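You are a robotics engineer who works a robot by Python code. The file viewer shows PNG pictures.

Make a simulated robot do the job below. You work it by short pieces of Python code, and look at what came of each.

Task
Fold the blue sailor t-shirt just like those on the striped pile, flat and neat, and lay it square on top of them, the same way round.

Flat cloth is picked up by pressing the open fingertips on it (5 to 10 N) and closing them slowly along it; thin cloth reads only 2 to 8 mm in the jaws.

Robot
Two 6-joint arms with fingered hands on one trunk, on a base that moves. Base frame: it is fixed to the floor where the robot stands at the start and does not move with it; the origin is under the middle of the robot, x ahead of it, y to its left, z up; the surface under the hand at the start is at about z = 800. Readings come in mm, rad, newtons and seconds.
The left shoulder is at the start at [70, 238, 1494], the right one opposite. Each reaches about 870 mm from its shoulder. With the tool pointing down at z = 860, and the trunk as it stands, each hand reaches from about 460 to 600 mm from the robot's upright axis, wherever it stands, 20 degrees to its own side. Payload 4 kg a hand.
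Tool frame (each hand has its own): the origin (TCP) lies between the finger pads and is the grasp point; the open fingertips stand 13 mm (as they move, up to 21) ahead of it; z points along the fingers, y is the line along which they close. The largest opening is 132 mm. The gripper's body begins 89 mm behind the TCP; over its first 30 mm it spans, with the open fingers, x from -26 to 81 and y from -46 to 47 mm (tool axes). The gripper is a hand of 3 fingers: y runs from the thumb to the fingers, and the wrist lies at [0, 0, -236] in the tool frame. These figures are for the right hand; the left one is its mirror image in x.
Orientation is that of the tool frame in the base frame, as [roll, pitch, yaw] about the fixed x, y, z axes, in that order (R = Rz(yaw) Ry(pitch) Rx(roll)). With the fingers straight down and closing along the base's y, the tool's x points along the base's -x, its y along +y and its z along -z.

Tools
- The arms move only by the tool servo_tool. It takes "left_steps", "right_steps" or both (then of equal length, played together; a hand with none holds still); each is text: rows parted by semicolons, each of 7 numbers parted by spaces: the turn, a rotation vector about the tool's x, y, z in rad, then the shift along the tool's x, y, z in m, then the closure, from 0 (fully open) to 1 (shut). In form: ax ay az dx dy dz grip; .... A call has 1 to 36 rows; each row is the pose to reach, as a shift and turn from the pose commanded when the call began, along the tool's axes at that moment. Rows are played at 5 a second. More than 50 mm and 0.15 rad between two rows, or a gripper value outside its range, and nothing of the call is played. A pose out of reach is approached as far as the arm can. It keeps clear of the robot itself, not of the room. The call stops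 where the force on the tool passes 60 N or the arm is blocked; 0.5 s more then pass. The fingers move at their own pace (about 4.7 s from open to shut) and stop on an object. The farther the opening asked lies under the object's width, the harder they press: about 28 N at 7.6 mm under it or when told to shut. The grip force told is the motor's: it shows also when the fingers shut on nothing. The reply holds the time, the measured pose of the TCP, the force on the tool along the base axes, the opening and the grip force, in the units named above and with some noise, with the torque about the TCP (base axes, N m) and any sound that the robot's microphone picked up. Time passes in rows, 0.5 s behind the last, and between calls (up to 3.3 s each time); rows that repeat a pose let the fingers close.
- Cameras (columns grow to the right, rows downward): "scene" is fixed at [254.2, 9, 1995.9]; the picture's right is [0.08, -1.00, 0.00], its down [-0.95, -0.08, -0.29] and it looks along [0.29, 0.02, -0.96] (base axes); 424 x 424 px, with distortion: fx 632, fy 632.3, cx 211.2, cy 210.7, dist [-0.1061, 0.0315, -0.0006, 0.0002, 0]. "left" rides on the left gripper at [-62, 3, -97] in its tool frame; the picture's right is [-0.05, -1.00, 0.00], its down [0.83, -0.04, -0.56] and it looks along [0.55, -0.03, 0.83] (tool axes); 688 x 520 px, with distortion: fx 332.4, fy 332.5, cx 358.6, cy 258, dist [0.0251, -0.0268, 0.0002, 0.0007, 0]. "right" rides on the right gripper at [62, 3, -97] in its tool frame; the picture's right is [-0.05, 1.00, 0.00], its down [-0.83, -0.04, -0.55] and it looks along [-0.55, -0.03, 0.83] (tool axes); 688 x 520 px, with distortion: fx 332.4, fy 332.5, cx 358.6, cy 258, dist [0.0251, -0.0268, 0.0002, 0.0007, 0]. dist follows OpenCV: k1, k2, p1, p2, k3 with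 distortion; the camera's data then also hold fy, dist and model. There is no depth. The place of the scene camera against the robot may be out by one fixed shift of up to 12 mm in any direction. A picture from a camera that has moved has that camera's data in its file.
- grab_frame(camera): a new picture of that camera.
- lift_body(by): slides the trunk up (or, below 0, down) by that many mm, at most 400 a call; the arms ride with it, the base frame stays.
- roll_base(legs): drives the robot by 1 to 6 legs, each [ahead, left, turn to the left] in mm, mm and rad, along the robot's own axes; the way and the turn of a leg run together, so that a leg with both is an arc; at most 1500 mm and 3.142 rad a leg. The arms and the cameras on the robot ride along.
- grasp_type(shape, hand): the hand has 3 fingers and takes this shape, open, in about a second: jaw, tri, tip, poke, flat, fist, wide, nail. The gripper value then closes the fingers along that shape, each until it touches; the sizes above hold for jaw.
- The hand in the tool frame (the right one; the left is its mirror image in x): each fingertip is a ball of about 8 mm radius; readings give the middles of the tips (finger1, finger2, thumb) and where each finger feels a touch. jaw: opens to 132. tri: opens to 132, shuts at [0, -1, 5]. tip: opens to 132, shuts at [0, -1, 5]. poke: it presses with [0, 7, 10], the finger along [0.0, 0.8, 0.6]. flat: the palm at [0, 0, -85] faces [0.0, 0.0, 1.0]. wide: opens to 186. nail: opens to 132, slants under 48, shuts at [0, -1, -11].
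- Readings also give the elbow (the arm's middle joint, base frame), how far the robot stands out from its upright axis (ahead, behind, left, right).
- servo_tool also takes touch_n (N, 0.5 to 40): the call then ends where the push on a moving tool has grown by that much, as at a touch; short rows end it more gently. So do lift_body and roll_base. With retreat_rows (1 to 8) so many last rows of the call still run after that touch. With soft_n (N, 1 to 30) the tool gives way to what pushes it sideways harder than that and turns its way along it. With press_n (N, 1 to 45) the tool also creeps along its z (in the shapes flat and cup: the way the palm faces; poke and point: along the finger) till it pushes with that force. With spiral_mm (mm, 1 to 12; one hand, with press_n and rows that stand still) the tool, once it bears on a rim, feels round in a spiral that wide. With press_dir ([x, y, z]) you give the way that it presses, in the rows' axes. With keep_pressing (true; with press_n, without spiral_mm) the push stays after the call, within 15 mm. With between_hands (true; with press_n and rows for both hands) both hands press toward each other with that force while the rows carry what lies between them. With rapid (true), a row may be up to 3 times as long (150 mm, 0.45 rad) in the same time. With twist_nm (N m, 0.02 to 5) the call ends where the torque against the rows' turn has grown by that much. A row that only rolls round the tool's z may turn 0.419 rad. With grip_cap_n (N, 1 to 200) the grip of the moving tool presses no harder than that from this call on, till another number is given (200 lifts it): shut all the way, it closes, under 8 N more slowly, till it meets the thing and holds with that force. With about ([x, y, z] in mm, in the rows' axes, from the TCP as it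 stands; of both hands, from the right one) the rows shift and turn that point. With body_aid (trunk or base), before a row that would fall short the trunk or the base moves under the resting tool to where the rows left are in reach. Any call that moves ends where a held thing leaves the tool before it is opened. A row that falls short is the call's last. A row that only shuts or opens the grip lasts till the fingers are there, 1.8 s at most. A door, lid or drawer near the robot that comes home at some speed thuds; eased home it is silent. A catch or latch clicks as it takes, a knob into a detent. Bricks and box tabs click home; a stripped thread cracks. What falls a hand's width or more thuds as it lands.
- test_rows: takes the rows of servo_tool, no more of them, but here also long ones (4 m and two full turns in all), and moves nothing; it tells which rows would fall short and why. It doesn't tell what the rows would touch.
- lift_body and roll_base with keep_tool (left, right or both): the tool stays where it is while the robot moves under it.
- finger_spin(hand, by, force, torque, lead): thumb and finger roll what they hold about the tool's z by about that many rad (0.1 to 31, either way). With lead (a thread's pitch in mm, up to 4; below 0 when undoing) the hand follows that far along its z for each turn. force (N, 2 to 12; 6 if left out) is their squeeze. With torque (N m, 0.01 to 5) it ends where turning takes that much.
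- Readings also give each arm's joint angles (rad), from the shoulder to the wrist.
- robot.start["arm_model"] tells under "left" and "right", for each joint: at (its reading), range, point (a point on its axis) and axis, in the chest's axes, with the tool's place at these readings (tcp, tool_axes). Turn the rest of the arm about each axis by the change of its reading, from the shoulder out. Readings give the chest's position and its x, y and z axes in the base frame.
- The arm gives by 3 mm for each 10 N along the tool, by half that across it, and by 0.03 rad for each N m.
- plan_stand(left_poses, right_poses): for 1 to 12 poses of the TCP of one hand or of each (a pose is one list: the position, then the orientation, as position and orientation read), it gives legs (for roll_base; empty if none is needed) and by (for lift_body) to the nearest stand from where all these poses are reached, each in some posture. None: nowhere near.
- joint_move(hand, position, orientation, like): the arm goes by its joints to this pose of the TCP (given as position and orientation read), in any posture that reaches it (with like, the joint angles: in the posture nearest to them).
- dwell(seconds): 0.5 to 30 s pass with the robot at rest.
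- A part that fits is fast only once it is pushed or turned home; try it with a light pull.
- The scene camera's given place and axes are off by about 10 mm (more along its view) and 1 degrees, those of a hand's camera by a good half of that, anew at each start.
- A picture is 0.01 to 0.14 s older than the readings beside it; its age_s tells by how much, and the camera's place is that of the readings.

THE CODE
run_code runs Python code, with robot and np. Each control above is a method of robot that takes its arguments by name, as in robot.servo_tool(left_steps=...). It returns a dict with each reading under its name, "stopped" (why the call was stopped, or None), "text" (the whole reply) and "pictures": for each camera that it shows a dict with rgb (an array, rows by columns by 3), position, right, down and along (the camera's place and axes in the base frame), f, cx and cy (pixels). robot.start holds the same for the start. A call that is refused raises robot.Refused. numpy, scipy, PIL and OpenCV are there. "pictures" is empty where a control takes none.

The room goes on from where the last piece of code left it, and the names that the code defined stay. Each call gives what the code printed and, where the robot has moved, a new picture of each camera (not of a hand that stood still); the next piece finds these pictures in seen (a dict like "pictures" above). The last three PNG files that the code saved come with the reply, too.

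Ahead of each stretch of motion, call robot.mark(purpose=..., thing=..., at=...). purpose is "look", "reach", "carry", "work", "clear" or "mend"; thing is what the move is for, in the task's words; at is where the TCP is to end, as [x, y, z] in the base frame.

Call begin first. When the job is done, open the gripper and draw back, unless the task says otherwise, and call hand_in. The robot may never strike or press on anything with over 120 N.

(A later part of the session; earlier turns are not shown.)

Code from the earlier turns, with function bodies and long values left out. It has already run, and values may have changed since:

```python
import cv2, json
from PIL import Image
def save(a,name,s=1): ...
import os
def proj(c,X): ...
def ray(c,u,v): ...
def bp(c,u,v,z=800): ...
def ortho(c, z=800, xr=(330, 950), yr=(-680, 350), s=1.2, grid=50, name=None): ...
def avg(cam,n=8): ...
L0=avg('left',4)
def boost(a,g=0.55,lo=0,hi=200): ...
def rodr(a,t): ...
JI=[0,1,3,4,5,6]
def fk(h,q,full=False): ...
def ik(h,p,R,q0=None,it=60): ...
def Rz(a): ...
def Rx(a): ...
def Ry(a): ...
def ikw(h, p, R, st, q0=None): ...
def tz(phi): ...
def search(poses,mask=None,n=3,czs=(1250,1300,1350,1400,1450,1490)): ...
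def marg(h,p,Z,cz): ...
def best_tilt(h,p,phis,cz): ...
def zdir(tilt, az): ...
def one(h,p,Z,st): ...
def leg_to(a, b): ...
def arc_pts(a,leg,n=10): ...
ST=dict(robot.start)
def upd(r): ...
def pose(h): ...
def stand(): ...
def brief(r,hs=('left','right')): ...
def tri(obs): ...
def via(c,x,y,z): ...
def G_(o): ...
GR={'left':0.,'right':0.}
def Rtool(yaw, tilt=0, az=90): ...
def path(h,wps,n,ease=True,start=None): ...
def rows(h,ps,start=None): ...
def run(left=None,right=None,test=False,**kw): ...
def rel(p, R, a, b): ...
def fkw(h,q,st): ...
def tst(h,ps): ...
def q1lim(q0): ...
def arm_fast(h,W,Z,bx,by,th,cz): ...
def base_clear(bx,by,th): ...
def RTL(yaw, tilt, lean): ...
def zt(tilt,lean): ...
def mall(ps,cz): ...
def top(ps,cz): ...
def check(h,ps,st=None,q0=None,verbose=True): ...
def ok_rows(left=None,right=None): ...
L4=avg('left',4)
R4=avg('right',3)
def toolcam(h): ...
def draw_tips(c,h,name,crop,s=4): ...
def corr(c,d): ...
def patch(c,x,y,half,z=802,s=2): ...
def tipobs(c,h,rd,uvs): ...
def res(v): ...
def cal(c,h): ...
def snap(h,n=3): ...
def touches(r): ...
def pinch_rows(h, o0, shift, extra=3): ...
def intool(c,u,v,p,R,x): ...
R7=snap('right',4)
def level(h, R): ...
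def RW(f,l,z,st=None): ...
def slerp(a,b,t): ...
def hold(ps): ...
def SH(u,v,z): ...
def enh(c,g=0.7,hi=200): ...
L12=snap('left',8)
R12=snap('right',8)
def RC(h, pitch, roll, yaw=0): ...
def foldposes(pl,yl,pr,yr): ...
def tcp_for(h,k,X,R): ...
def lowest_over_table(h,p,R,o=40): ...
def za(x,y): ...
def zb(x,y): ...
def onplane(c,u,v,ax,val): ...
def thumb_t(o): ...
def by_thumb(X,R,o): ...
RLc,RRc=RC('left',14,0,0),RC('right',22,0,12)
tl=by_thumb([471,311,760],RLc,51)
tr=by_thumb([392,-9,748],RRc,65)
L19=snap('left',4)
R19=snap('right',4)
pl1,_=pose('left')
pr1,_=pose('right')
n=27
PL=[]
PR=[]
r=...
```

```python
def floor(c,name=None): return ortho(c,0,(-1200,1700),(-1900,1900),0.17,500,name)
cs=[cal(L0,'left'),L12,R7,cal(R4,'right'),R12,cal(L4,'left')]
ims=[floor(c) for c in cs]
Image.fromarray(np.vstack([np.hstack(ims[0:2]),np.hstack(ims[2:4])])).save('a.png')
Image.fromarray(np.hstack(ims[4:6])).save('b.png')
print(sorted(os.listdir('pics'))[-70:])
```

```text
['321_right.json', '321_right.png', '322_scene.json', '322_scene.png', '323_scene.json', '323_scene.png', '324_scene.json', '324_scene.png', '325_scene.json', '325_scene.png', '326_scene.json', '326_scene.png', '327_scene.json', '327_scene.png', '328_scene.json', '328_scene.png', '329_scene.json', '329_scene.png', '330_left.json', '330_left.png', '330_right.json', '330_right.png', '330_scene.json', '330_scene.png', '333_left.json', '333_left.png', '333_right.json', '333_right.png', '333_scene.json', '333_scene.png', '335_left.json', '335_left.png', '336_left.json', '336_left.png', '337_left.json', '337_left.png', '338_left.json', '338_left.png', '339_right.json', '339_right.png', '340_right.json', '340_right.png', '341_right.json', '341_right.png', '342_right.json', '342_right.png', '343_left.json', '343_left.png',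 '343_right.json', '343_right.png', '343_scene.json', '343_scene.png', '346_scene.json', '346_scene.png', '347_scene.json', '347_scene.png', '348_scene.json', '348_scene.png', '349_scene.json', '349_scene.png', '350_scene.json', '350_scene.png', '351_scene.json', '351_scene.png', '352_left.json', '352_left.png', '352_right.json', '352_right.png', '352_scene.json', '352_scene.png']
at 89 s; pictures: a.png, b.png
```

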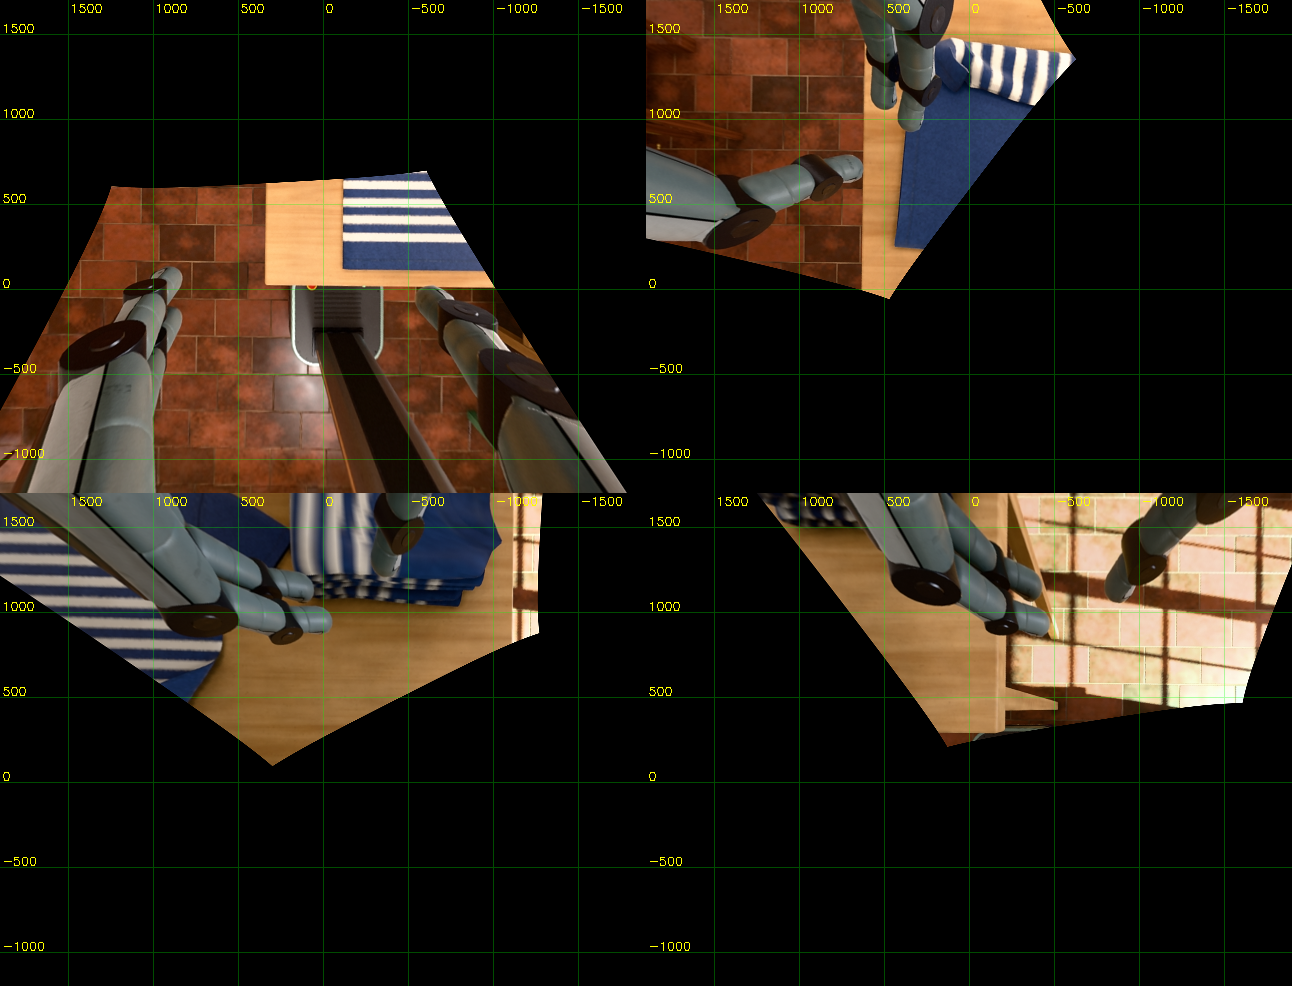

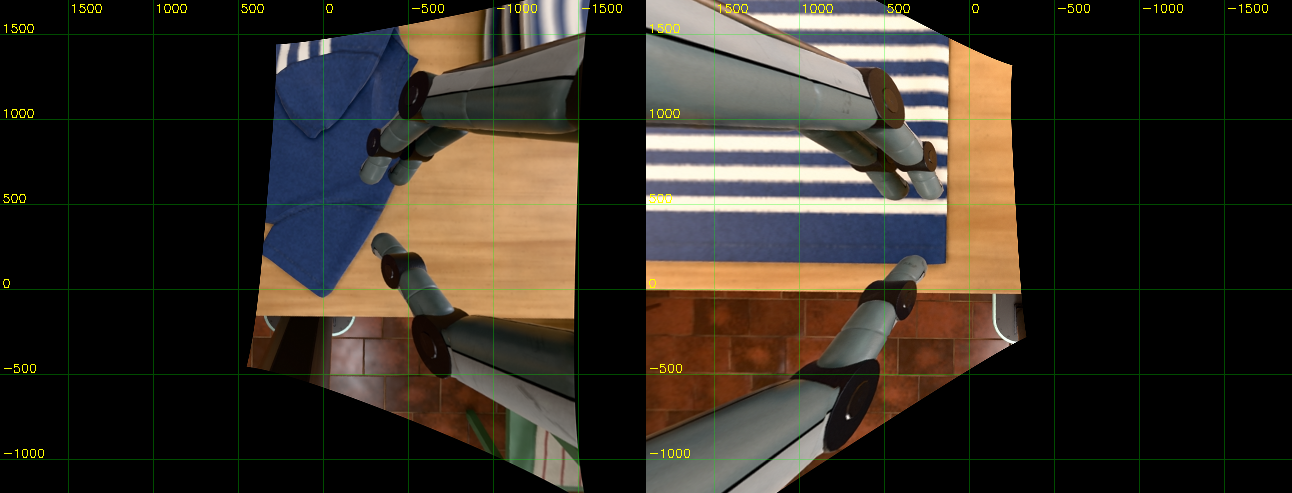

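```python
import glob
def loadpic(f):
    d=json.load(open(f)); d['rgb']=np.array(Image.open(f[:-5]+'.png').convert('RGB'))
    for k in('position','right','down','along','dist'): d[k]=np.array(d[k],float)
    return d
seenp={}
for f in sorted(glob.glob('pics/*_right.json')):
    d=json.load(open(f)); key=tuple(np.round(np.array(d['position'])/15))
    if key not in seenp: seenp[key]=f; print(f,np.round(d['position']),np.round(d['along'],2))
```

```text
pics/000_right.json [ 531. -180. 1223.] [ 0.55 -0.03 -0.83]
pics/031_right.json [ 654. -509. 1223.] [ 0.55 -0.03 -0.83]
pics/047_right.json [ 654. -508. 1150.] [ 0.55 -0.03 -0.83]
pics/080_right.json [ 649. -548. 1149.] [ 0.55 -0.03 -0.83]
pics/093_right.json [ 440. -670. 1034.] [ 0.55  0.08 -0.83]
pics/155_right.json [ 562. -386. 1034.] [ 0.5   0.25 -0.83]
pics/162_right.json [ 687. -223.  920.] [ 0.56  0.03 -0.83]
pics/168_right.json [ 687. -205.  911.] [ 0.55  0.03 -0.83]
pics/174_right.json [ 664. -170. 1010.] [ 0.56 -0.02 -0.82]
pics/200_right.json [ 651. -179. 1320.] [ 0.5   0.07 -0.86]
pics/206_right.json [ 349.  -98. 1320.] [ 0.5  -0.09 -0.86]
pics/213_right.json [ 312.  -81. 1081.] [ 0.24 -0.18 -0.95]
pics/220_right.json [525. -60. 980.] [ 0.56 -0.37 -0.74]
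pics/228_right.json [799. -59. 980.] [ 0.56 -0.37 -0.74]
pics/237_right.json [667. -60. 944.] [-0.1  -0.22 -0.97]
pics/259_right.json [ 564.  -97. 1028.] [-0.05 -0.27 -0.96]
pics/295_right.json [ 436. -163.  910.] [ 0.52  0.59 -0.62]
pics/301_right.json [ 409. -136.  903.] [ 0.52  0.6  -0.61]
pics/309_right.json [364. -92. 905.] [ 0.52  0.6  -0.61]
pics/317_right.json [ 304. -143.  836.] [ 0.7   0.63 -0.34]
pics/333_right.json [316. -72. 829.] [ 0.7   0.63 -0.34]
pics/339_right.json [306. -84. 849.] [ 0.7   0.63 -0.34]
pics/352_right.json [714. -86. 909.] [-0.55  0.62 -0.55]
at 89 s; pictures: none, as the robot has not moved
```

```python
c213=cal(loadpic('pics/213_right.json'),'right'); c206=cal(loadpic('pics/206_right.json'),'right')
a=ortho(c213,0,(-700,900),(-1700,200),0.35,200); b=ortho(c206,0,(-700,900),(-1700,200),0.35,200)
Image.fromarray(np.hstack([a,b])).save('a.png')
save(boost(c213['rgb'][300:520,0:420],0.7,0,255),'b.png',3)
print(bp(c213,307,425,0),bp(c213,310,480,450),bp(c213,215,495,450),bp(c206,237,485,0),bp(L0,655,272,0))
```

```text
[ 371.107 -867.322    0.   ] [ 344.893 -671.913  450.   ] [ 155.124 -652.205  450.   ] [ 369.178 -869.968    0.   ] [-181.265 -966.402    0.   ]
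at 89 s; pictures: a.png, b.png
```

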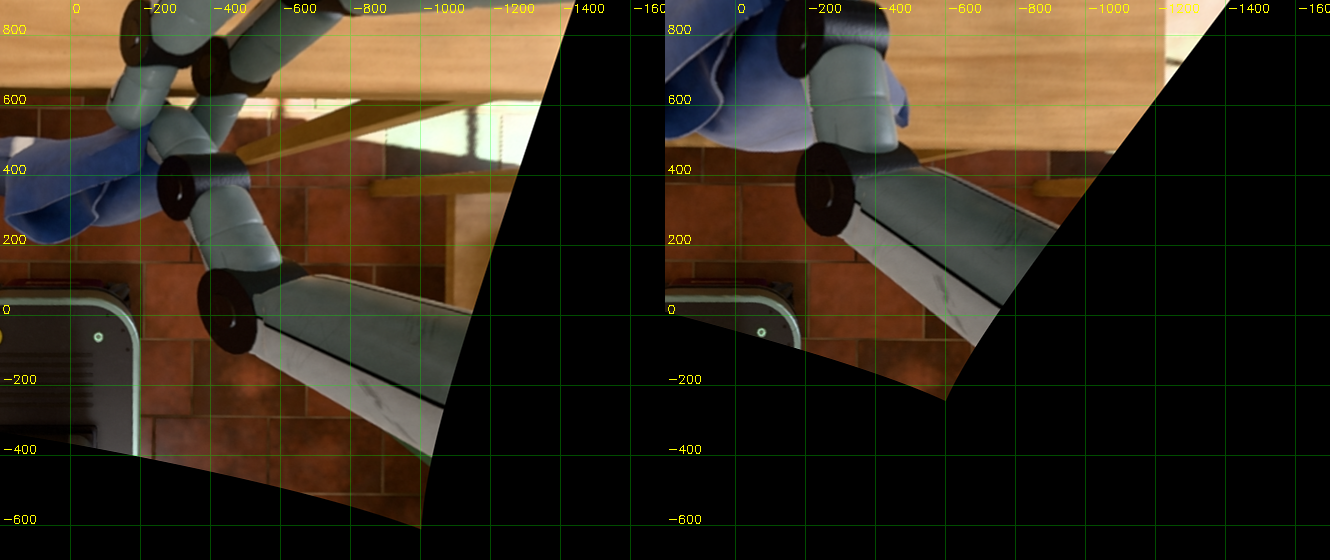

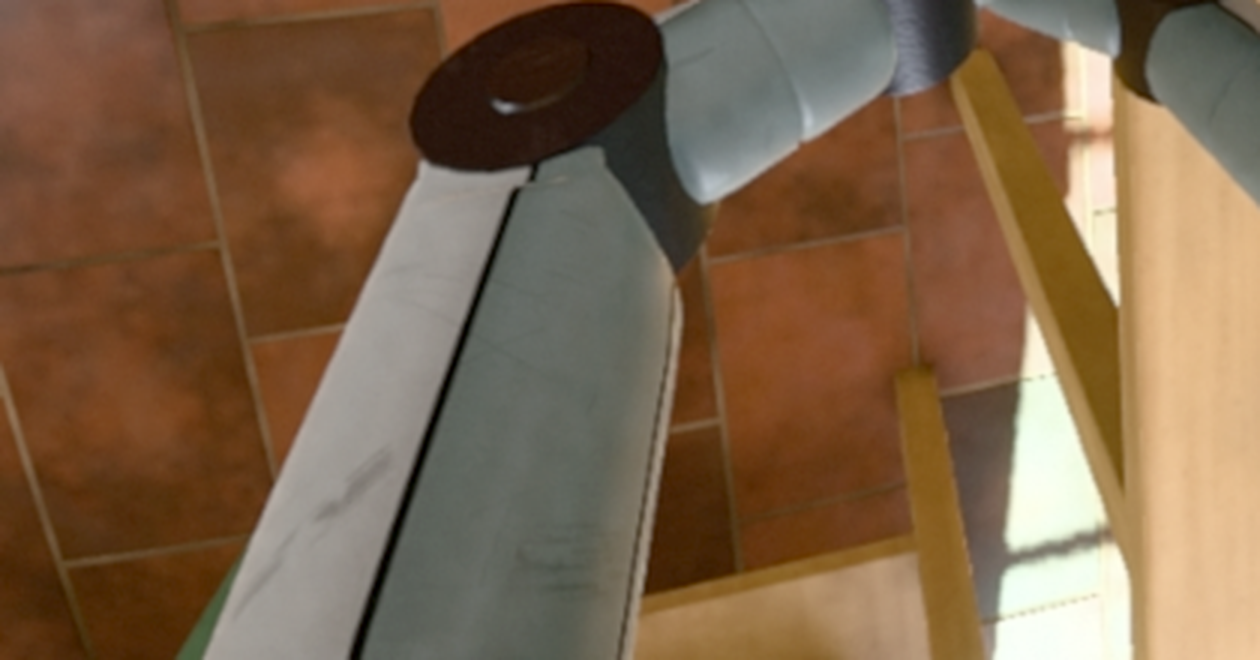

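```python
pl1,Rl1=pose('left'); pr1,Rr1=pose('right')
PL=[(pl1+np.array([-4,0,1])*s,Rl1,g) for s,g in((0.4,1.),(0.8,1.),(1,G_(8)),(1,G_(14)),(1,G_(18)))]
PR=[(pr1+np.array([-7,0,3])*s,Rr1,g) for s,g in((0.4,1.),(0.8,1.),(1,G_(8)),(1,G_(14)),(1,G_(18)))]
for d in (7,17,30,44):
    PL.append((PL[4][0]+np.array([0,d,0.1*d]),Rl1,G_(18))); PR.append((PR[4][0]+np.array([0,-d,0.35*d]),Rr1,G_(18)))
GR['left']=GR['right']=G_(18)
tlp,trp=RW(225,165,880),RW(225,-165,880); print(tlp,trp)
def rollpath(h,p0,p1,mid,pit0,pit1,r0,r1,y0,y1,g0,g1,n):
    out=[]
    for k in range(1,n+1):
        u=k/n; s=0.8*u+0.2*(3*u*u-2*u**3); p=(1-s)**2*p0+2*s*(1-s)*np.array(mid)+s*s*np.array(p1)
        out.append((p,RC(h,pit0+(pit1-pit0)*s,r0+(r1-r0)*s,y0+(y1-y0)*s),g0+(g1-g0)*u))
    return out
PL+=rollpath('left',PL[-1][0],tlp,[560,385,925],20,35,172,0,0,5,G_(18),G_(40),24)
PR+=rollpath('right',PR[-1][0],trp,[625,-125,935],38,35,172,0,0,5,G_(18),G_(40),24)
check('left',PL);check('right',PR)
print([lowest_over_table('right',p,R,132*(1-g))[0] for p,R,g in PR]);print([lowest_over_table('left',p,R,132*(1-g))[0] for p,R,g in PL])
if ok_rows(PL,PR):
    robot.mark(purpose='clear',thing='blue sailor t-shirt, near side',at=list(trp.round()))
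    r=run(PL,PR)
    S21=snap('scene',8); ortho(enh(S21,0.8,255),806,(400,800),(-200,380),2.3,20,'a.png');
```

```text
[380.635 200.925 880.   ] [ 380.965 -129.075  880.   ]
left err 0.2 body 0.61 margins [0.43 0.86 0.37 0.98 0.19 1.41] step 18 mm 0.136 rad dq 0.14 q end [-0.72  0.67  2.08  1.54 -1.07 -1.6 ]
right err 0.3 body 0.14 margins [0.43 0.39 0.43 1.33 0.39 1.41] step 17 mm 0.135 rad dq 0.14 q end [-0.72  0.67  2.08  1.54 -1.07 -1.59]
[31.5, 32.7, 30.2, 27.9, 26.4, 28.8, 32.3, 36.9, 41.8, 44.7, 48.2, 51.9, 56.0, 60.4, 65.1, 70.1, 75.4, 81.0, 86.7, 92.5, 98.3, 99.0, 94.6, 90.0, 85.2, 80.5, 75.7, 71.1, 66.7, 62.5, 58.6, 54.9, 51.6]
[41.9, 41.9, 43.2, 44.2, 44.9, 51.9, 61.9, 69.3, 70.7, 75.7, 80.3, 84.2, 87.5, 86.9, 83.7, 79.4, 86.1, 85.6, 79.3, 73.3, 81.4, 83.9, 80.9, 77.6, 74.3, 71.0, 67.7, 64.5, 61.6, 58.8, 56.2, 53.8, 51.6]
t 96.9 stopped None base [155.8, 35.7, 0.001] chest z 1339.9
  left [380.4, 200.1, 879.0] [2.183, -0.002, 0.087] F [-0.2, -0.1, 0.0] gap 37.5 gf 0.0 q [-0.721, 0.66, 0.0, 2.084, 1.524, -1.077, -1.59]
  right [379.5, -129.7, 879.4] [2.176, 0.002, 3.049] F [0.1, 0.4, -0.7] gap 38.7 gf 0.0 q [-0.731, 0.686, 0.0, 2.077, 1.557, -1.054, -1.607]
at 97 s; pictures: scene, right, left, a.png
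```

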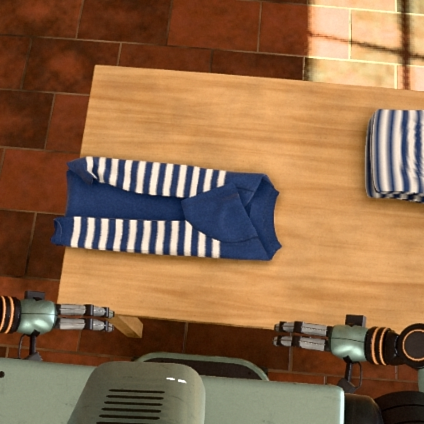

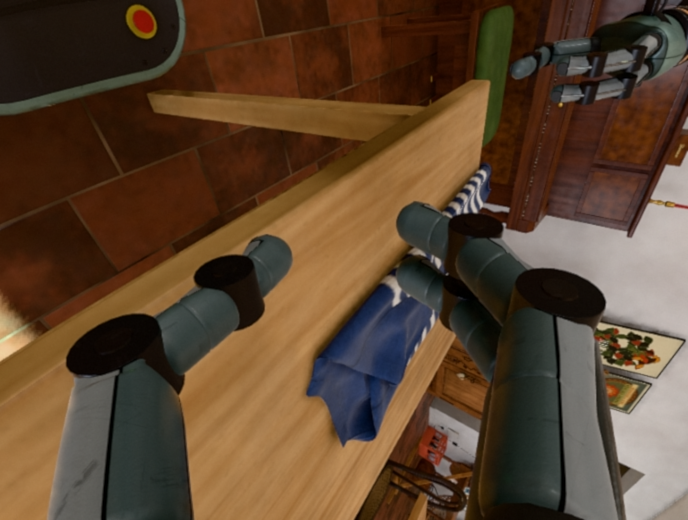

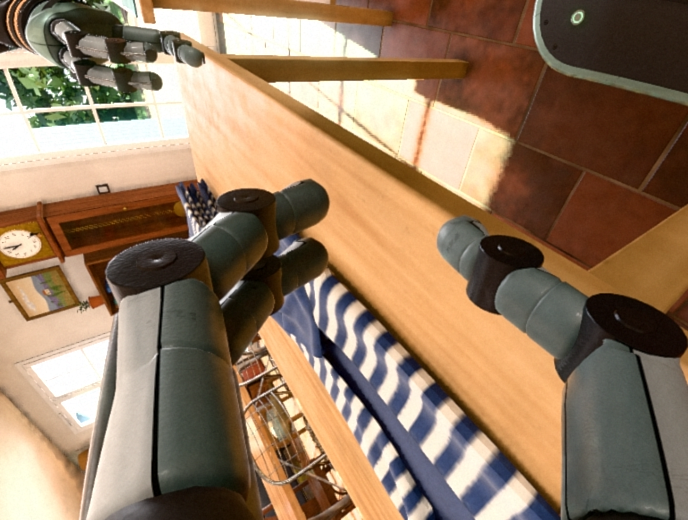

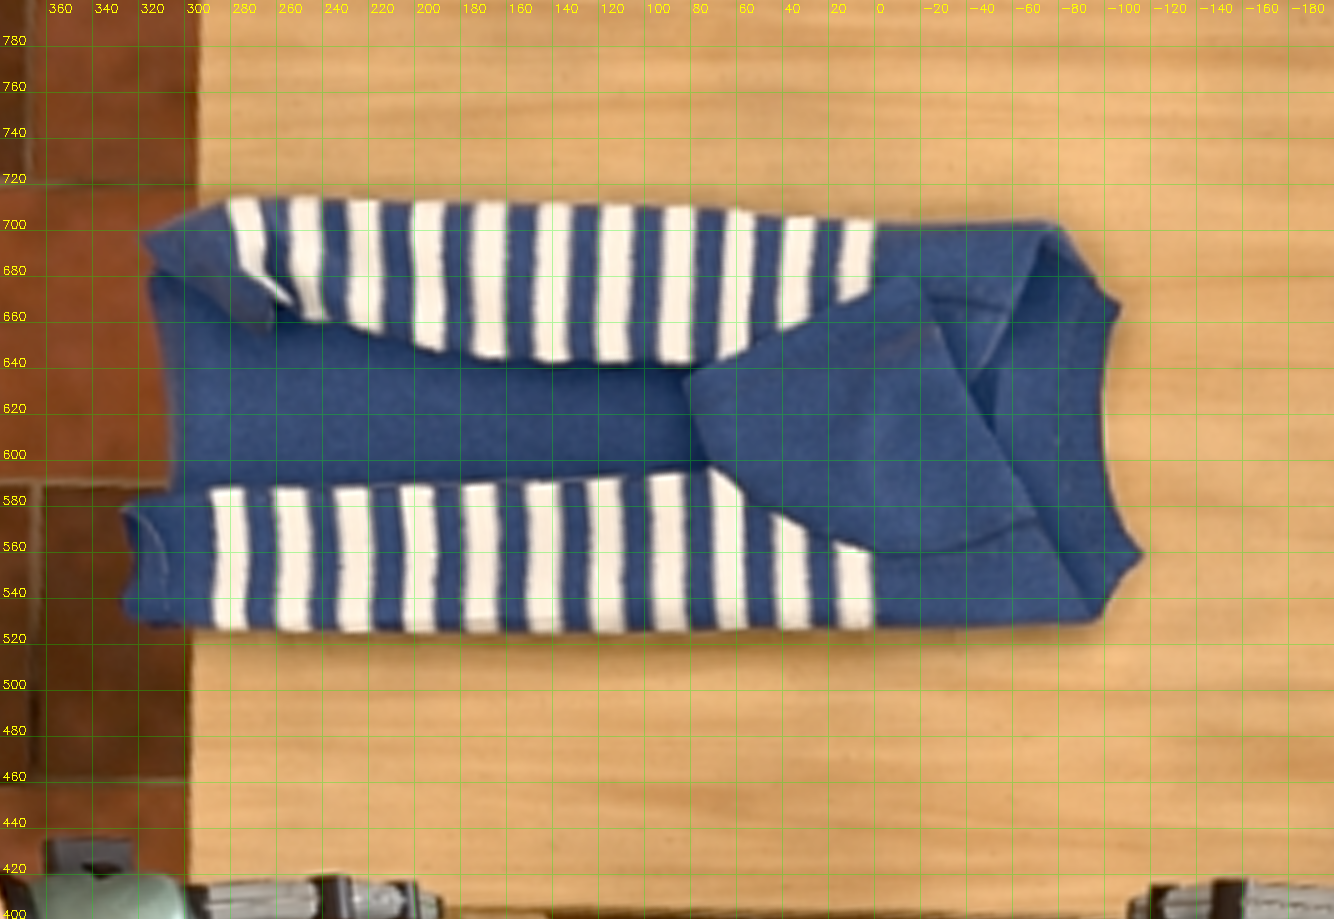

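```python
E=(619,545,-np.pi/2); s0=stand(); best=None
for mx in range(60,300,20):
  for my in range(380,720,20):
    for mt in range(-70,1,10):
        mid=(mx,my,np.radians(mt)); l1=leg_to(s0,mid); l2=leg_to(mid,E)
        A=np.array(arc_pts(s0,l1,14)+arc_pts(mid,l2,14)); c=base_clear(A[:,0],A[:,1],A[:,2])
        if c[:-1].min()>=41 and np.sort(c[2:-2])[0]>=50:
            cost=np.hypot(*l1[:2])+np.hypot(*l2[:2])
            if best is None or cost<best[0]: best=(cost,mid,l1,l2,c.round())
print(best)
```

```text
(np.float64(1012.0975131959542), (100, 460, np.float64(0.0)), [-55.58784534999661, 424.32786464166657, -0.001], [340.86280291449265, 474.38049069205874, -1.5707963267948966], array([43., 46., 50., 54., 58., 62., 66., 70., 74., 78., 82., 86., 90., 94., 99., 99., 96., 93., 90., 86., 82., 78., 73., 69., 64., 60., 55., 51., 46., 42.]))
at 97 s; pictures: none, as the robot has not moved
```

```python
robot.mark(purpose='reach',thing='blue sailor t-shirt, hem',at=[784,320,879])
mid=(95,465,0.0); r=upd(robot.roll_base(legs=[leg_to(stand(),mid),leg_to(mid,(619,550,-np.pi/2))])); brief(r)
print(base_clear(*map(np.array,stand()[:3])))
L22=snap('left',6); R22=snap('right',6); S22=snap('scene',8)
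save(boost(L22['flt'],0.6,0,255),'a.png',2)
```

```text
t 103.2 stopped None base [615.1, 543.9, -1.559] chest z 1339.9
  left [782.5, 315.1, 878.4] [2.183, 0.0, -1.477] F [-0.2, 0.1, -0.1] gap 37.5 gf 0.1 q [-0.721, 0.66, 0.0, 2.082, 1.522, -1.077, -1.59]
  right [452.8, 313.4, 879.3] [2.178, 0.0, 1.487] F [0.4, 0.1, -0.4] gap 38.7 gf 0.0 q [-0.733, 0.686, 0.0, 2.077, 1.557, -1.054, -1.607]
  ! cut short: leg 2
38.8279550908382
at 103 s; pictures: scene, right, left, a.png
```

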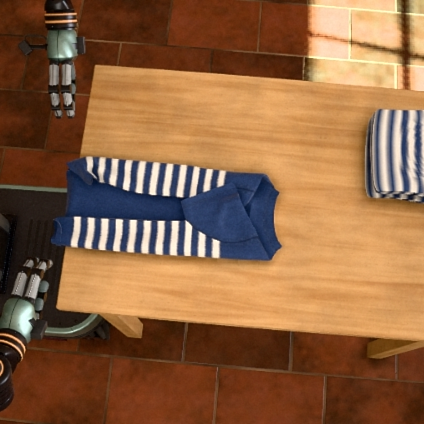

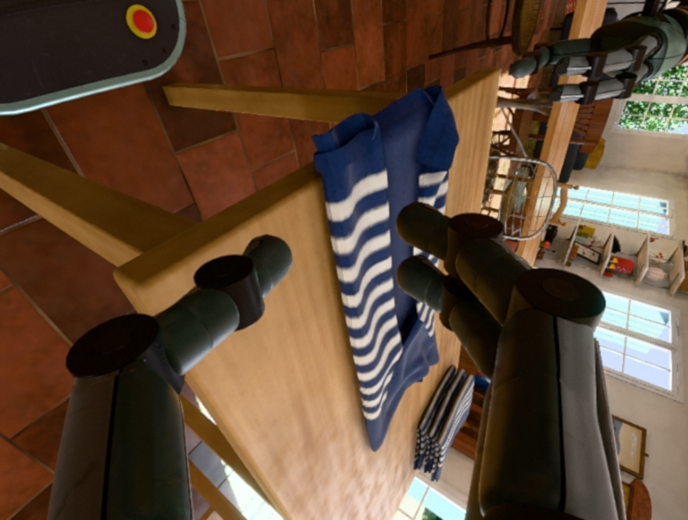

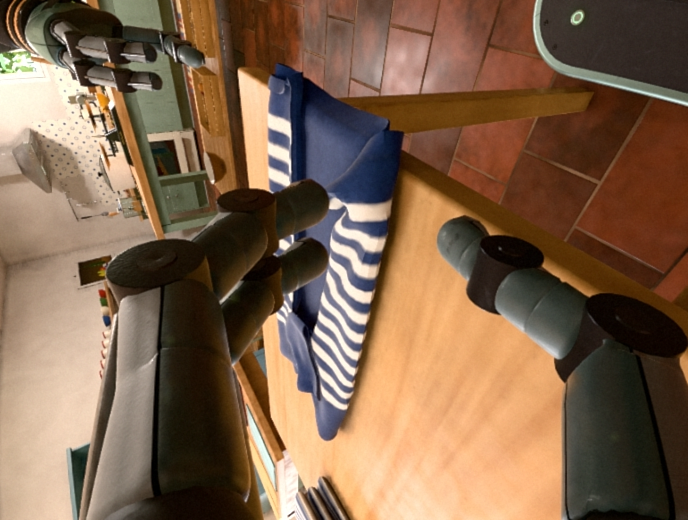

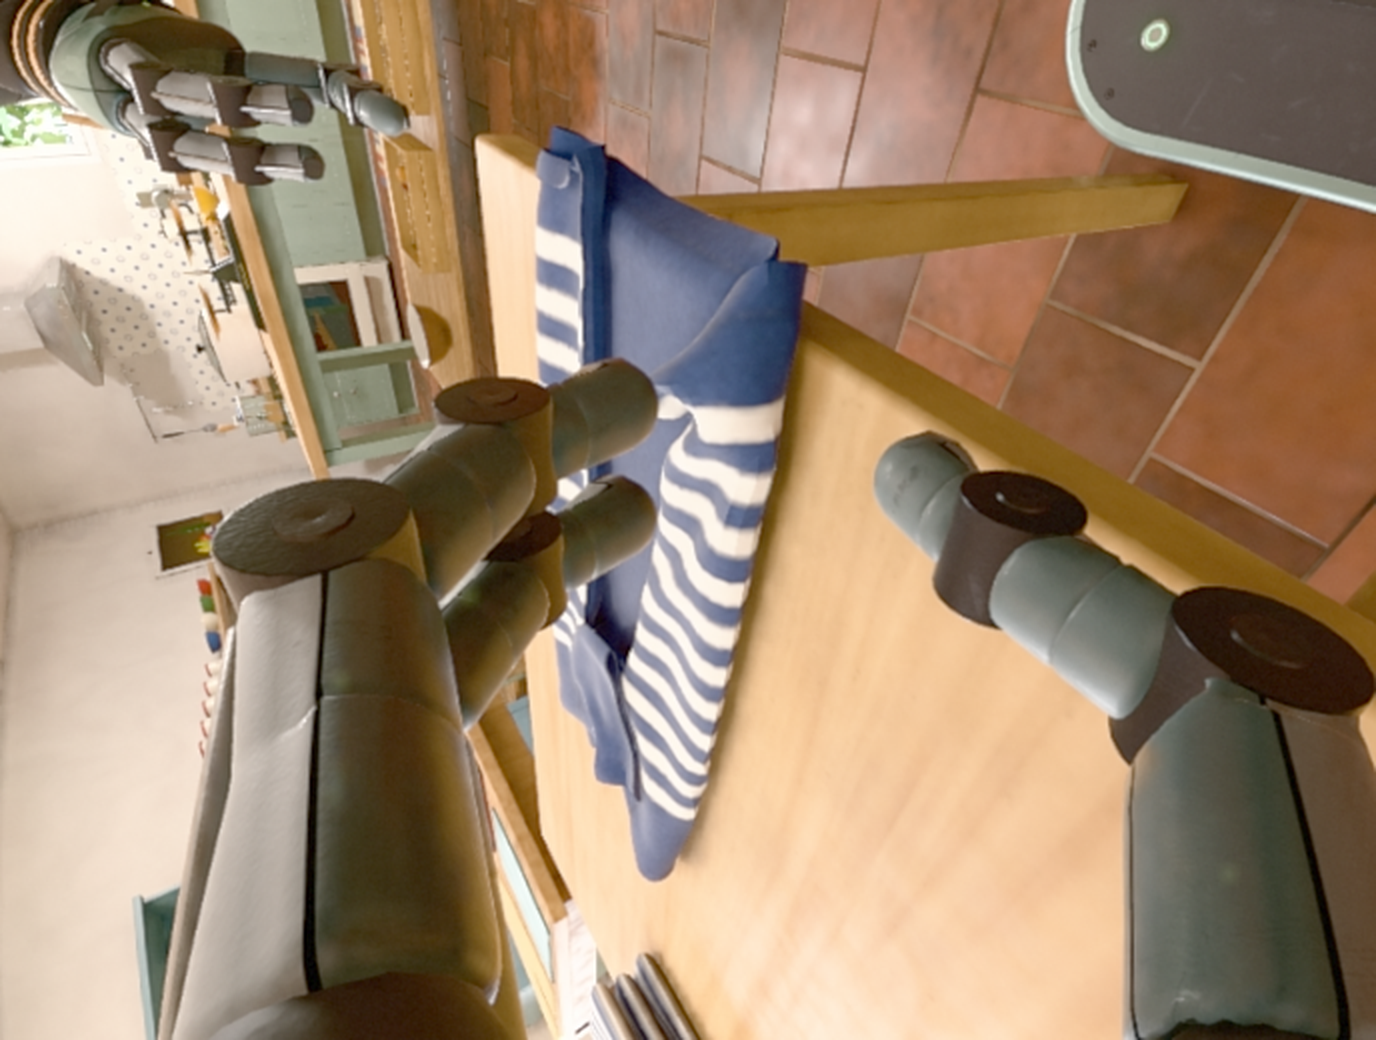

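```python
print(ST['text'])
save(boost(R22['flt'][60:260,290:490],0.55,0,220),'a.png',5.5); save(boost(L22['flt'][100:300,290:430],0.6,0,255),'b.png',6)
ortho(enh(S22,0.6,255),812,(600,740),(160,340),7,10,'c.png');
```

```text
time_s: 103.2
left_position: [782.5, 315.1, 878.4]
left_orientation: [2.183, 0.0, -1.477]
left_force: [-0.2, 0.1, -0.1]
left_torque: [-0.01, 0.04, 0.02]
left_finger_gap: 37.5
left_grasp_force: 0.1
left_shape: jaw
left_fingertips: [[-11.9, 26.9, 6.0], [12.5, 27.8, 5.9], [0.3, -28.7, 4.9]]
left_joint angles: [-0.721, 0.66, 0.0, 2.082, 1.522, -1.077, -1.59]
left_elbow: [1051.0, 620.0, 1130.0]
right_position: [452.8, 313.4, 879.3]
right_orientation: [2.178, 0.0, 1.487]
right_force: [0.4, 0.1, -0.4]
right_torque: [-0.06, 0.0, -0.04]
right_finger_gap: 38.7
right_grasp_force: 0.0
right_shape: jaw
right_fingertips: [[12.1, 27.6, 5.8], [-12.6, 28.1, 5.0], [-0.2, -28.8, 3.6]]
right_joint angles: [-0.733, 0.686, 0.0, 2.077, 1.557, -1.054, -1.607]
right_elbow: [176.0, 612.0, 1136.0]
trunk travel left (down, up): [-786.0, 154.0]
robot x, y, heading: [615.1, 543.9, -1.559]
stands out: [260.0, 260.0, 510.0, 520.0]
chest position: [618.3, 540.0, 1339.9]
chest axes: [[0.0081, -1.0, -0.0016], [1.0, 0.0081, -0.0008], [0.0009, -0.0016, 1.0]]
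cut short: leg 2
at 103 s; pictures: a.png, b.png, c.png
```

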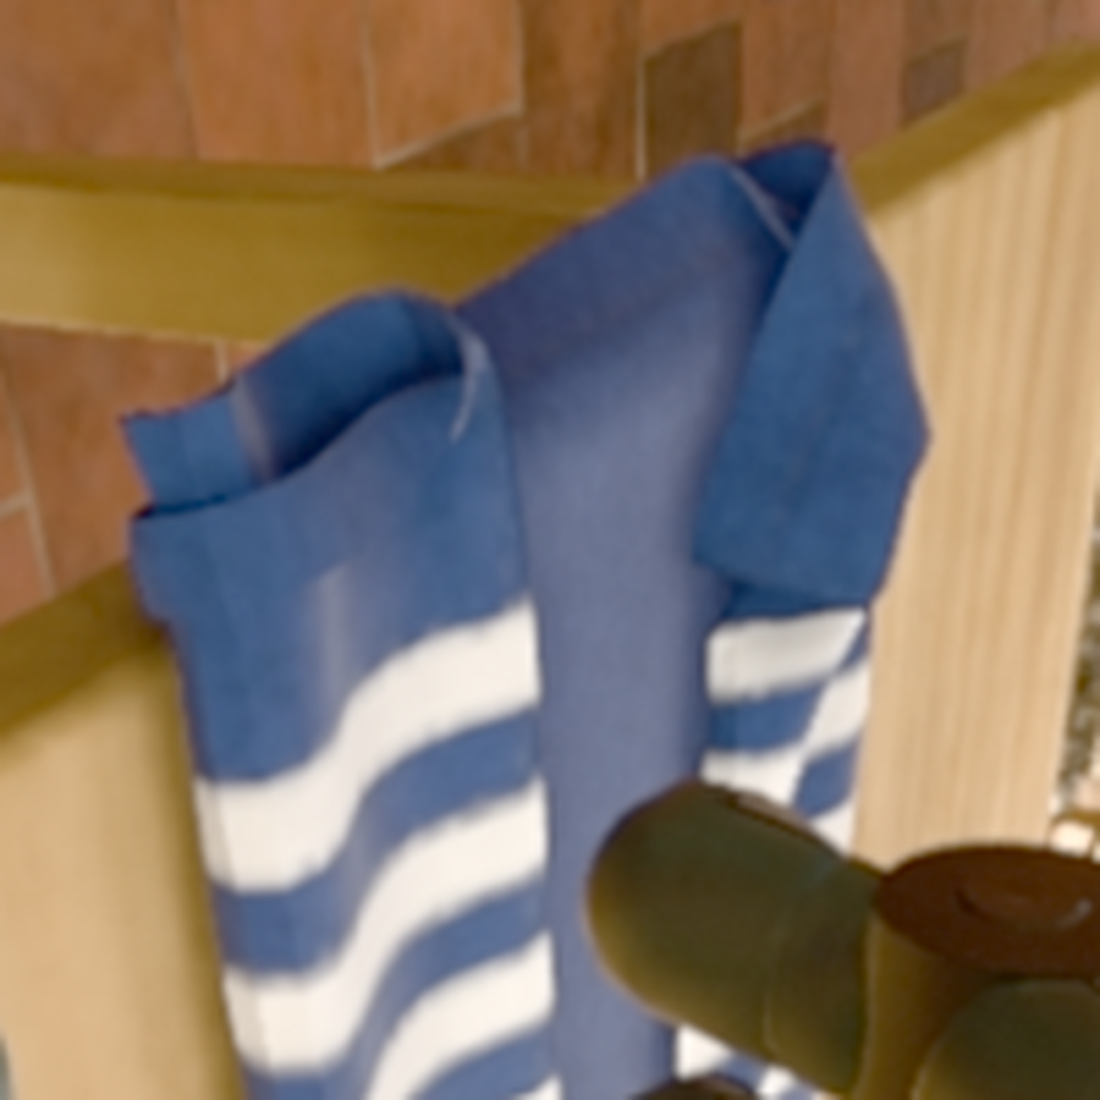

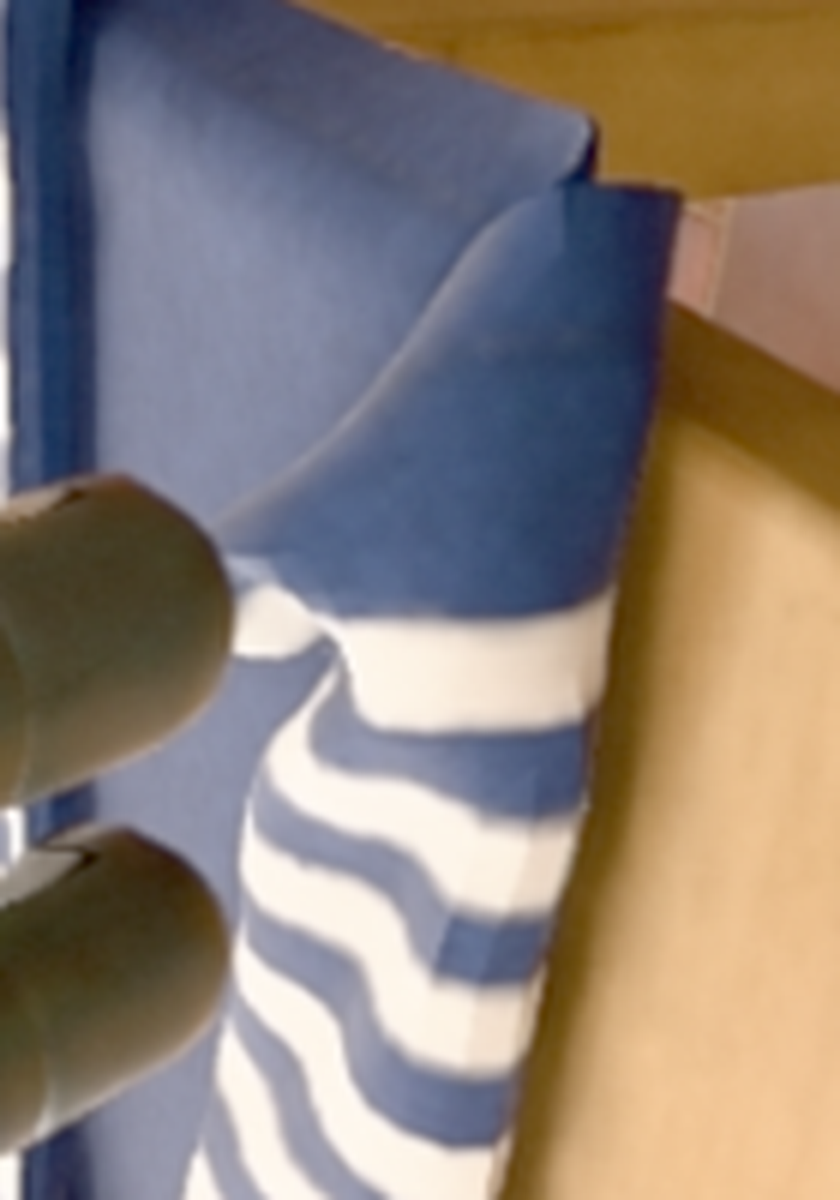

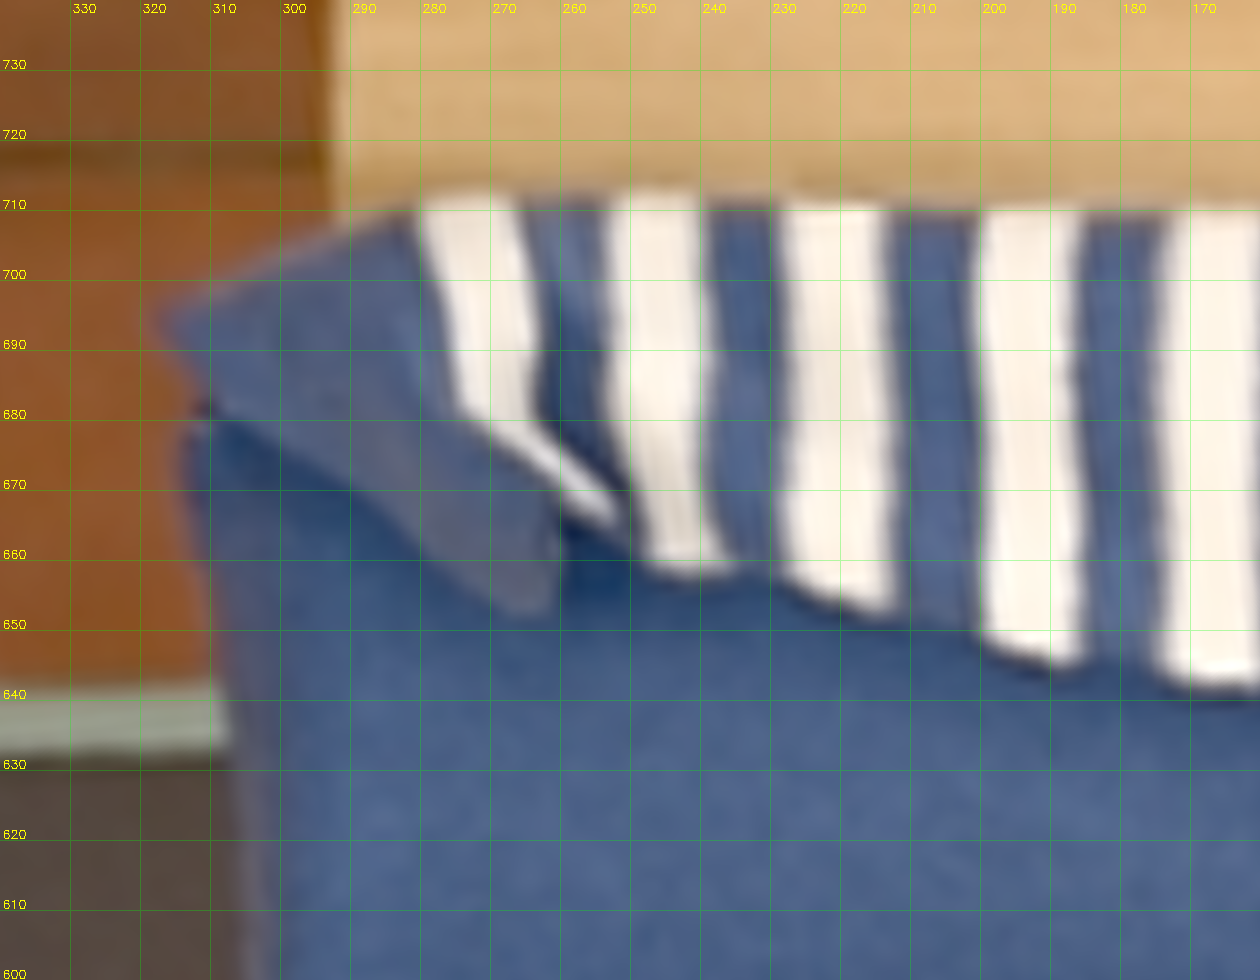

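```python
def ra(x,y): return (R22,290+x/5.5-.4,60+y/5.5-.4)
def lb(x,y): return (L22,290+x/6-.4,100+y/6-.4)
print('piece low corner',tri([ra(697,560),via(S22,653,263,812)]))
print('piece top corner',tri([ra(878,600),via(S22,665,253,812)]))
print('ridge by crease',tri([ra(928,430),via(S22,681,274,812)]))
print('far crease hem tip',tri([ra(828,145),via(S22,694,318,812)]), tri([ra(828,145),lb(565,182)]))
print('far crease hem low',tri([ra(735,160),lb(680,192)]),tri([lb(680,192),via(S22,697,316,812)]))
print('stripe10 end',tri([ra(710,660),via(S22,659,243,812)]))
print('near crease hem corner',tri([ra(122,415),via(S21,533,324,806)]))
print('near flap hem',tri([ra(460,315),via(S21,580,327,806)]),tri([ra(135,520),via(S21,531,318,806)]))
print('near flap top',tri([ra(530,595),via(S21,588,288,806)]))
```

```text
piece low corner (array([654.571, 264.098, 807.591]), [array([-0.1,  0.1]), array([-0.1, -0. ])])
piece top corner (array([660.797, 253.287, 834.507]), [array([-3.7,  5.7]), array([-2.4, -1.9])])
ridge by crease (array([676.758, 275.187, 834.3  ]), [array([-4.3,  7.2]), array([-3. , -2.1])])
far crease hem tip (array([695.091, 319.157, 809.817]), [array([-0.3,  0.7]), array([-0.3, -0.2])]) (array([696.868, 320.321, 808.9  ]), [array([-0.4, -1.2]), array([-0.9,  1.7])])
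far crease hem low (array([696.532, 317.715, 792.387]), [array([-0.4, -1.2]), array([-0.8,  1.7])]) (array([702.263, 320.45 , 797.313]), [array([0.2, 1. ]), array([-0.3,  0.1])])
stripe10 end (array([660.356, 243.741, 807.678]), [array([ 0.1, -0.2]), array([0.1, 0.1])])
near crease hem corner (array([534.37 , 325.624, 797.372]), [array([ 0.8, -1.3]), array([0.3, 0.3])])
near flap hem (array([577.909, 324.9  , 813.786]), [array([-0. ,  0.1]), array([-0., -0.])]) (array([530.083, 317.137, 802.181]), [array([ 2.2, -3.4]), array([0.8, 1. ])])
near flap top (array([585.479, 285.984, 816.768]), [array([-0.5,  0.8]), array([-0.3, -0.3])])
at 103 s; pictures: none, as the robot has not moved
```

```python
HE=Rz(-np.pi/2)
def RE(h,pitch,roll,yaw=0): return HE@RC(h,pitch,roll,yaw)
Rm=RE('right',47,0,-4); th=np.array(ST['right_fingertips'][2])
def T_(X): return np.array(X,float)-Rm@th
PR=path('right',[(0.45,T_([600,262,850]),Rm,G_(38)),(0.72,T_([638,255,815]),Rm,G_(38)),(1,T_([666,255.5,812.5]),Rm,G_(38))],14)
check('right',PR)
if ok_rows(right=PR):
    robot.mark(purpose='mend',thing='blue sailor t-shirt, pleat at the far hem corner',at=list(T_([660,318,812]).round()))
    r=run(right=PR); p,R=pose('right'); print([(p+R@np.array(t)).round(1) for t in ST['right_fingertips']])
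    R23=snap('right',4); L23=snap('left',4); save(boost(R23['flt'][100:400,150:500],0.55,0,220),'a.png',3); save(boost(L23['flt'][100:330,240:440],0.6,0,255),'b.png',4.5)
```

```text
right err 95.2 body -0.27 margins [0.5  0.   0.39 1.48 0.25 1.18] step 31 mm 0.049 rad dq 0.19 q end [-0.39 -0.4   1.87  0.2  -1.62 -1.82]
[('right hand would fall short', "row 5, 6, 7, 8, 9, 10, 11, 12, 13, 14 (row 5: the arm would meet the robot's body; short by 6.0 mm and 0.017 rad; no clear posture reaches the last pose from here; it does with the base 0.0 mm ahead and 100.0 to the left and the trunk moved by 150.0; with body_aid the robot looks for a place from which the rows are in reach)")]
at 103 s; pictures: scene
```

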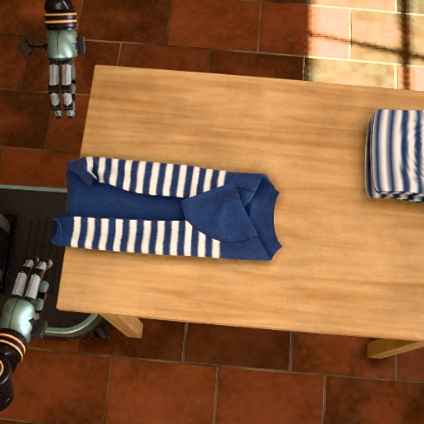

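```python
def halfposes(xl=697,xr=541,y0=311,y1=-78,pe=38,ye=14):
    L=[];R=[]
    for s in np.linspace(0,1,15):
        a=np.pi*s; c=(1-np.cos(a))/2*0.5+0.5*s; y=y0+(y1-y0)*c; z=806+44*c+150*np.sin(a)**1.15 if s<1 else 850
        pit=22+(pe-22)*min(1,1.5*s); yaw=10+(ye-10)*s
        L.append((np.array([xl,y,z]),RE('left',pit,170*s,yaw),1)); R.append((np.array([xr,y,z]),RE('right',pit,170*s,yaw),1))
    return L,R
ql=np.array(ST['left_joint angles'])[JI]; qr=np.array(ST['right_joint angles'])[JI]
for bx in (615,680,695,710):
  for cz in (1340,1300):
    st=(bx,544,-np.pi/2,cz); print(st); L,R=halfposes(); check('left',L,st,ql); check('right',R,st,qr)
    Rm=RE('right',36,0,0); check('right',[(by_thumb(X,Rm,56),Rm,0) for X in ([640,255,815],[666,255,812],[660,320,812])],st,qr)
```

```text
(615, 544, -1.5707963267948966, 1340)
left err 0.2 body 0.21 margins [0.58 0.44 0.42 1.39 0.4  1.07] step 41 mm 0.217 rad dq 0.37 q end [ 0.62  0.04  0.71  0.98 -1.26  1.34]
right err 0.3 body 0.20 margins [0.58 0.43 0.41 1.41 0.4  1.07] step 41 mm 0.217 rad dq 0.37 q end [ 0.62  0.03  0.71  0.97 -1.26  1.34]
right err 46.1 body -0.28 margins [0.54 0.   0.55 2.25 0.42 1.12] step 65 mm 0.000 rad dq 0.21 q end [-0.61 -0.4   1.96  0.51 -1.57 -1.88]
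(615, 544, -1.5707963267948966, 1300)
left err 0.1 body 0.22 margins [0.53 0.45 0.31 1.4  0.33 1.18] step 41 mm 0.217 rad dq 0.38 q end [ 0.57  0.04  0.93  0.94 -1.36  1.47]
right err 0.1 body 0.21 margins [0.53 0.44 0.31 1.41 0.33 1.19] step 41 mm 0.217 rad dq 0.38 q end [ 0.57  0.03  0.93  0.94 -1.35  1.48]
right err 95.7 body -0.29 margins [0.51 0.   0.41 2.31 0.31 1.11] step 65 mm 0.000 rad dq 0.22 q end [-0.64 -0.4   2.11  0.42 -1.7  -1.89]
(680, 544, -1.5707963267948966, 1340)
left err 0.2 body 0.00 margins [0.58 0.26 0.41 1.6  0.35 1.08] step 41 mm 0.217 rad dq 0.35 q end [ 0.63 -0.07  0.7   0.89 -1.19  1.38]
right err 0.2 body 0.34 margins [0.57 0.54 0.46 1.2  0.45 1.01] step 41 mm 0.217 rad dq 0.37 q end [ 0.65  0.14  0.64  1.06 -1.31  1.26]
right err 0.1 body -0.09 margins [0.57 0.2  0.51 2.01 0.43 1.25] step 65 mm 0.000 rad dq 0.20 q end [-0.59 -0.2   2.    0.77 -1.55 -1.75]
(680, 544, -1.5707963267948966, 1300)
left err 0.0 body -0.02 margins [0.53 0.24 0.3  1.64 0.26 1.19] step 41 mm 0.217 rad dq 0.35 q end [ 0.57 -0.08  0.92  0.84 -1.29  1.52]
right err 0.1 body 0.36 margins [0.51 0.56 0.36 1.16 0.4  1.12] step 41 mm 0.217 rad dq 0.38 q end [ 0.59  0.15  0.88  1.04 -1.4   1.41]
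right err 0.1 body -0.14 margins [0.54 0.15 0.37 2.02 0.33 1.31] step 65 mm 0.000 rad dq 0.22 q end [-0.61 -0.25  2.14  0.73 -1.65 -1.69]
(695, 544, -1.5707963267948966, 1340)
left err 0.2 body -0.07 margins [0.58 0.19 0.42 1.65 0.33 1.08] step 41 mm 0.217 rad dq 0.35 q end [ 0.63 -0.1   0.68  0.87 -1.17  1.39]
right err 0.3 body 0.38 margins [0.57 0.57 0.48 1.15 0.45 0.99] step 41 mm 0.217 rad dq 0.37 q end [ 0.67  0.17  0.61  1.08 -1.32  1.24]
right err 0.1 body -0.02 margins [0.57 0.26 0.5  1.95 0.44 1.28] step 65 mm 0.000 rad dq 0.20 q end [-0.58 -0.13  2.01  0.83 -1.53 -1.72]
(695, 544, -1.5707963267948966, 1300)
left err 0.1 body -0.11 margins [0.53 0.16 0.31 1.69 0.24 1.18] step 41 mm 0.217 rad dq 0.34 q end [ 0.58 -0.11  0.91  0.81 -1.28  1.53]
right err 0.1 body 0.39 margins [0.51 0.58 0.38 1.11 0.4  1.09] step 41 mm 0.217 rad dq 0.37 q end [ 0.6   0.18  0.86  1.06 -1.41  1.39]
right err 0.1 body -0.05 margins [0.54 0.24 0.36 1.96 0.35 1.35] step 65 mm 0.000 rad dq 0.21 q end [-0.61 -0.17  2.15  0.8  -1.62 -1.65]
(710, 544, -1.5707963267948966, 1340)
left err 0.2 body -0.15 margins [0.58 0.12 0.42 1.7  0.32 1.07] step 41 mm 0.217 rad dq 0.34 q end [ 0.64 -0.12  0.66  0.85 -1.14  1.4 ]
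right err 0.1 body 0.41 margins [0.57 0.59 0.5  1.1  0.46 0.97] step 41 mm 0.217 rad dq 0.37 q end [ 0.69  0.19  0.57  1.1  -1.33  1.2 ]
right err 0.1 body 0.05 margins [0.57 0.32 0.5  1.9  0.45 1.3 ] step 65 mm 0.000 rad dq 0.20 q end [-0.58 -0.06  2.01  0.89 -1.51 -1.7 ]
(710, 544, -1.5707963267948966, 1300)
left err 0.1 body -0.20 margins [0.53 0.07 0.31 1.74 0.22 1.17] step 41 mm 0.217 rad dq 0.33 q end [ 0.58 -0.13  0.89  0.79 -1.26  1.53]
right err 0.1 body 0.42 margins [0.5  0.61 0.4  1.05 0.41 1.07] step 41 mm 0.217 rad dq 0.37 q end [ 0.61  0.21  0.83  1.08 -1.42  1.37]
right err 0.1 body 0.04 margins [0.55 0.31 0.36 1.89 0.37 1.39] step 65 mm 0.000 rad dq 0.21 q end [-0.61 -0.08  2.15  0.88 -1.59 -1.61]
at 103 s; pictures: none, as the robot has not moved
```

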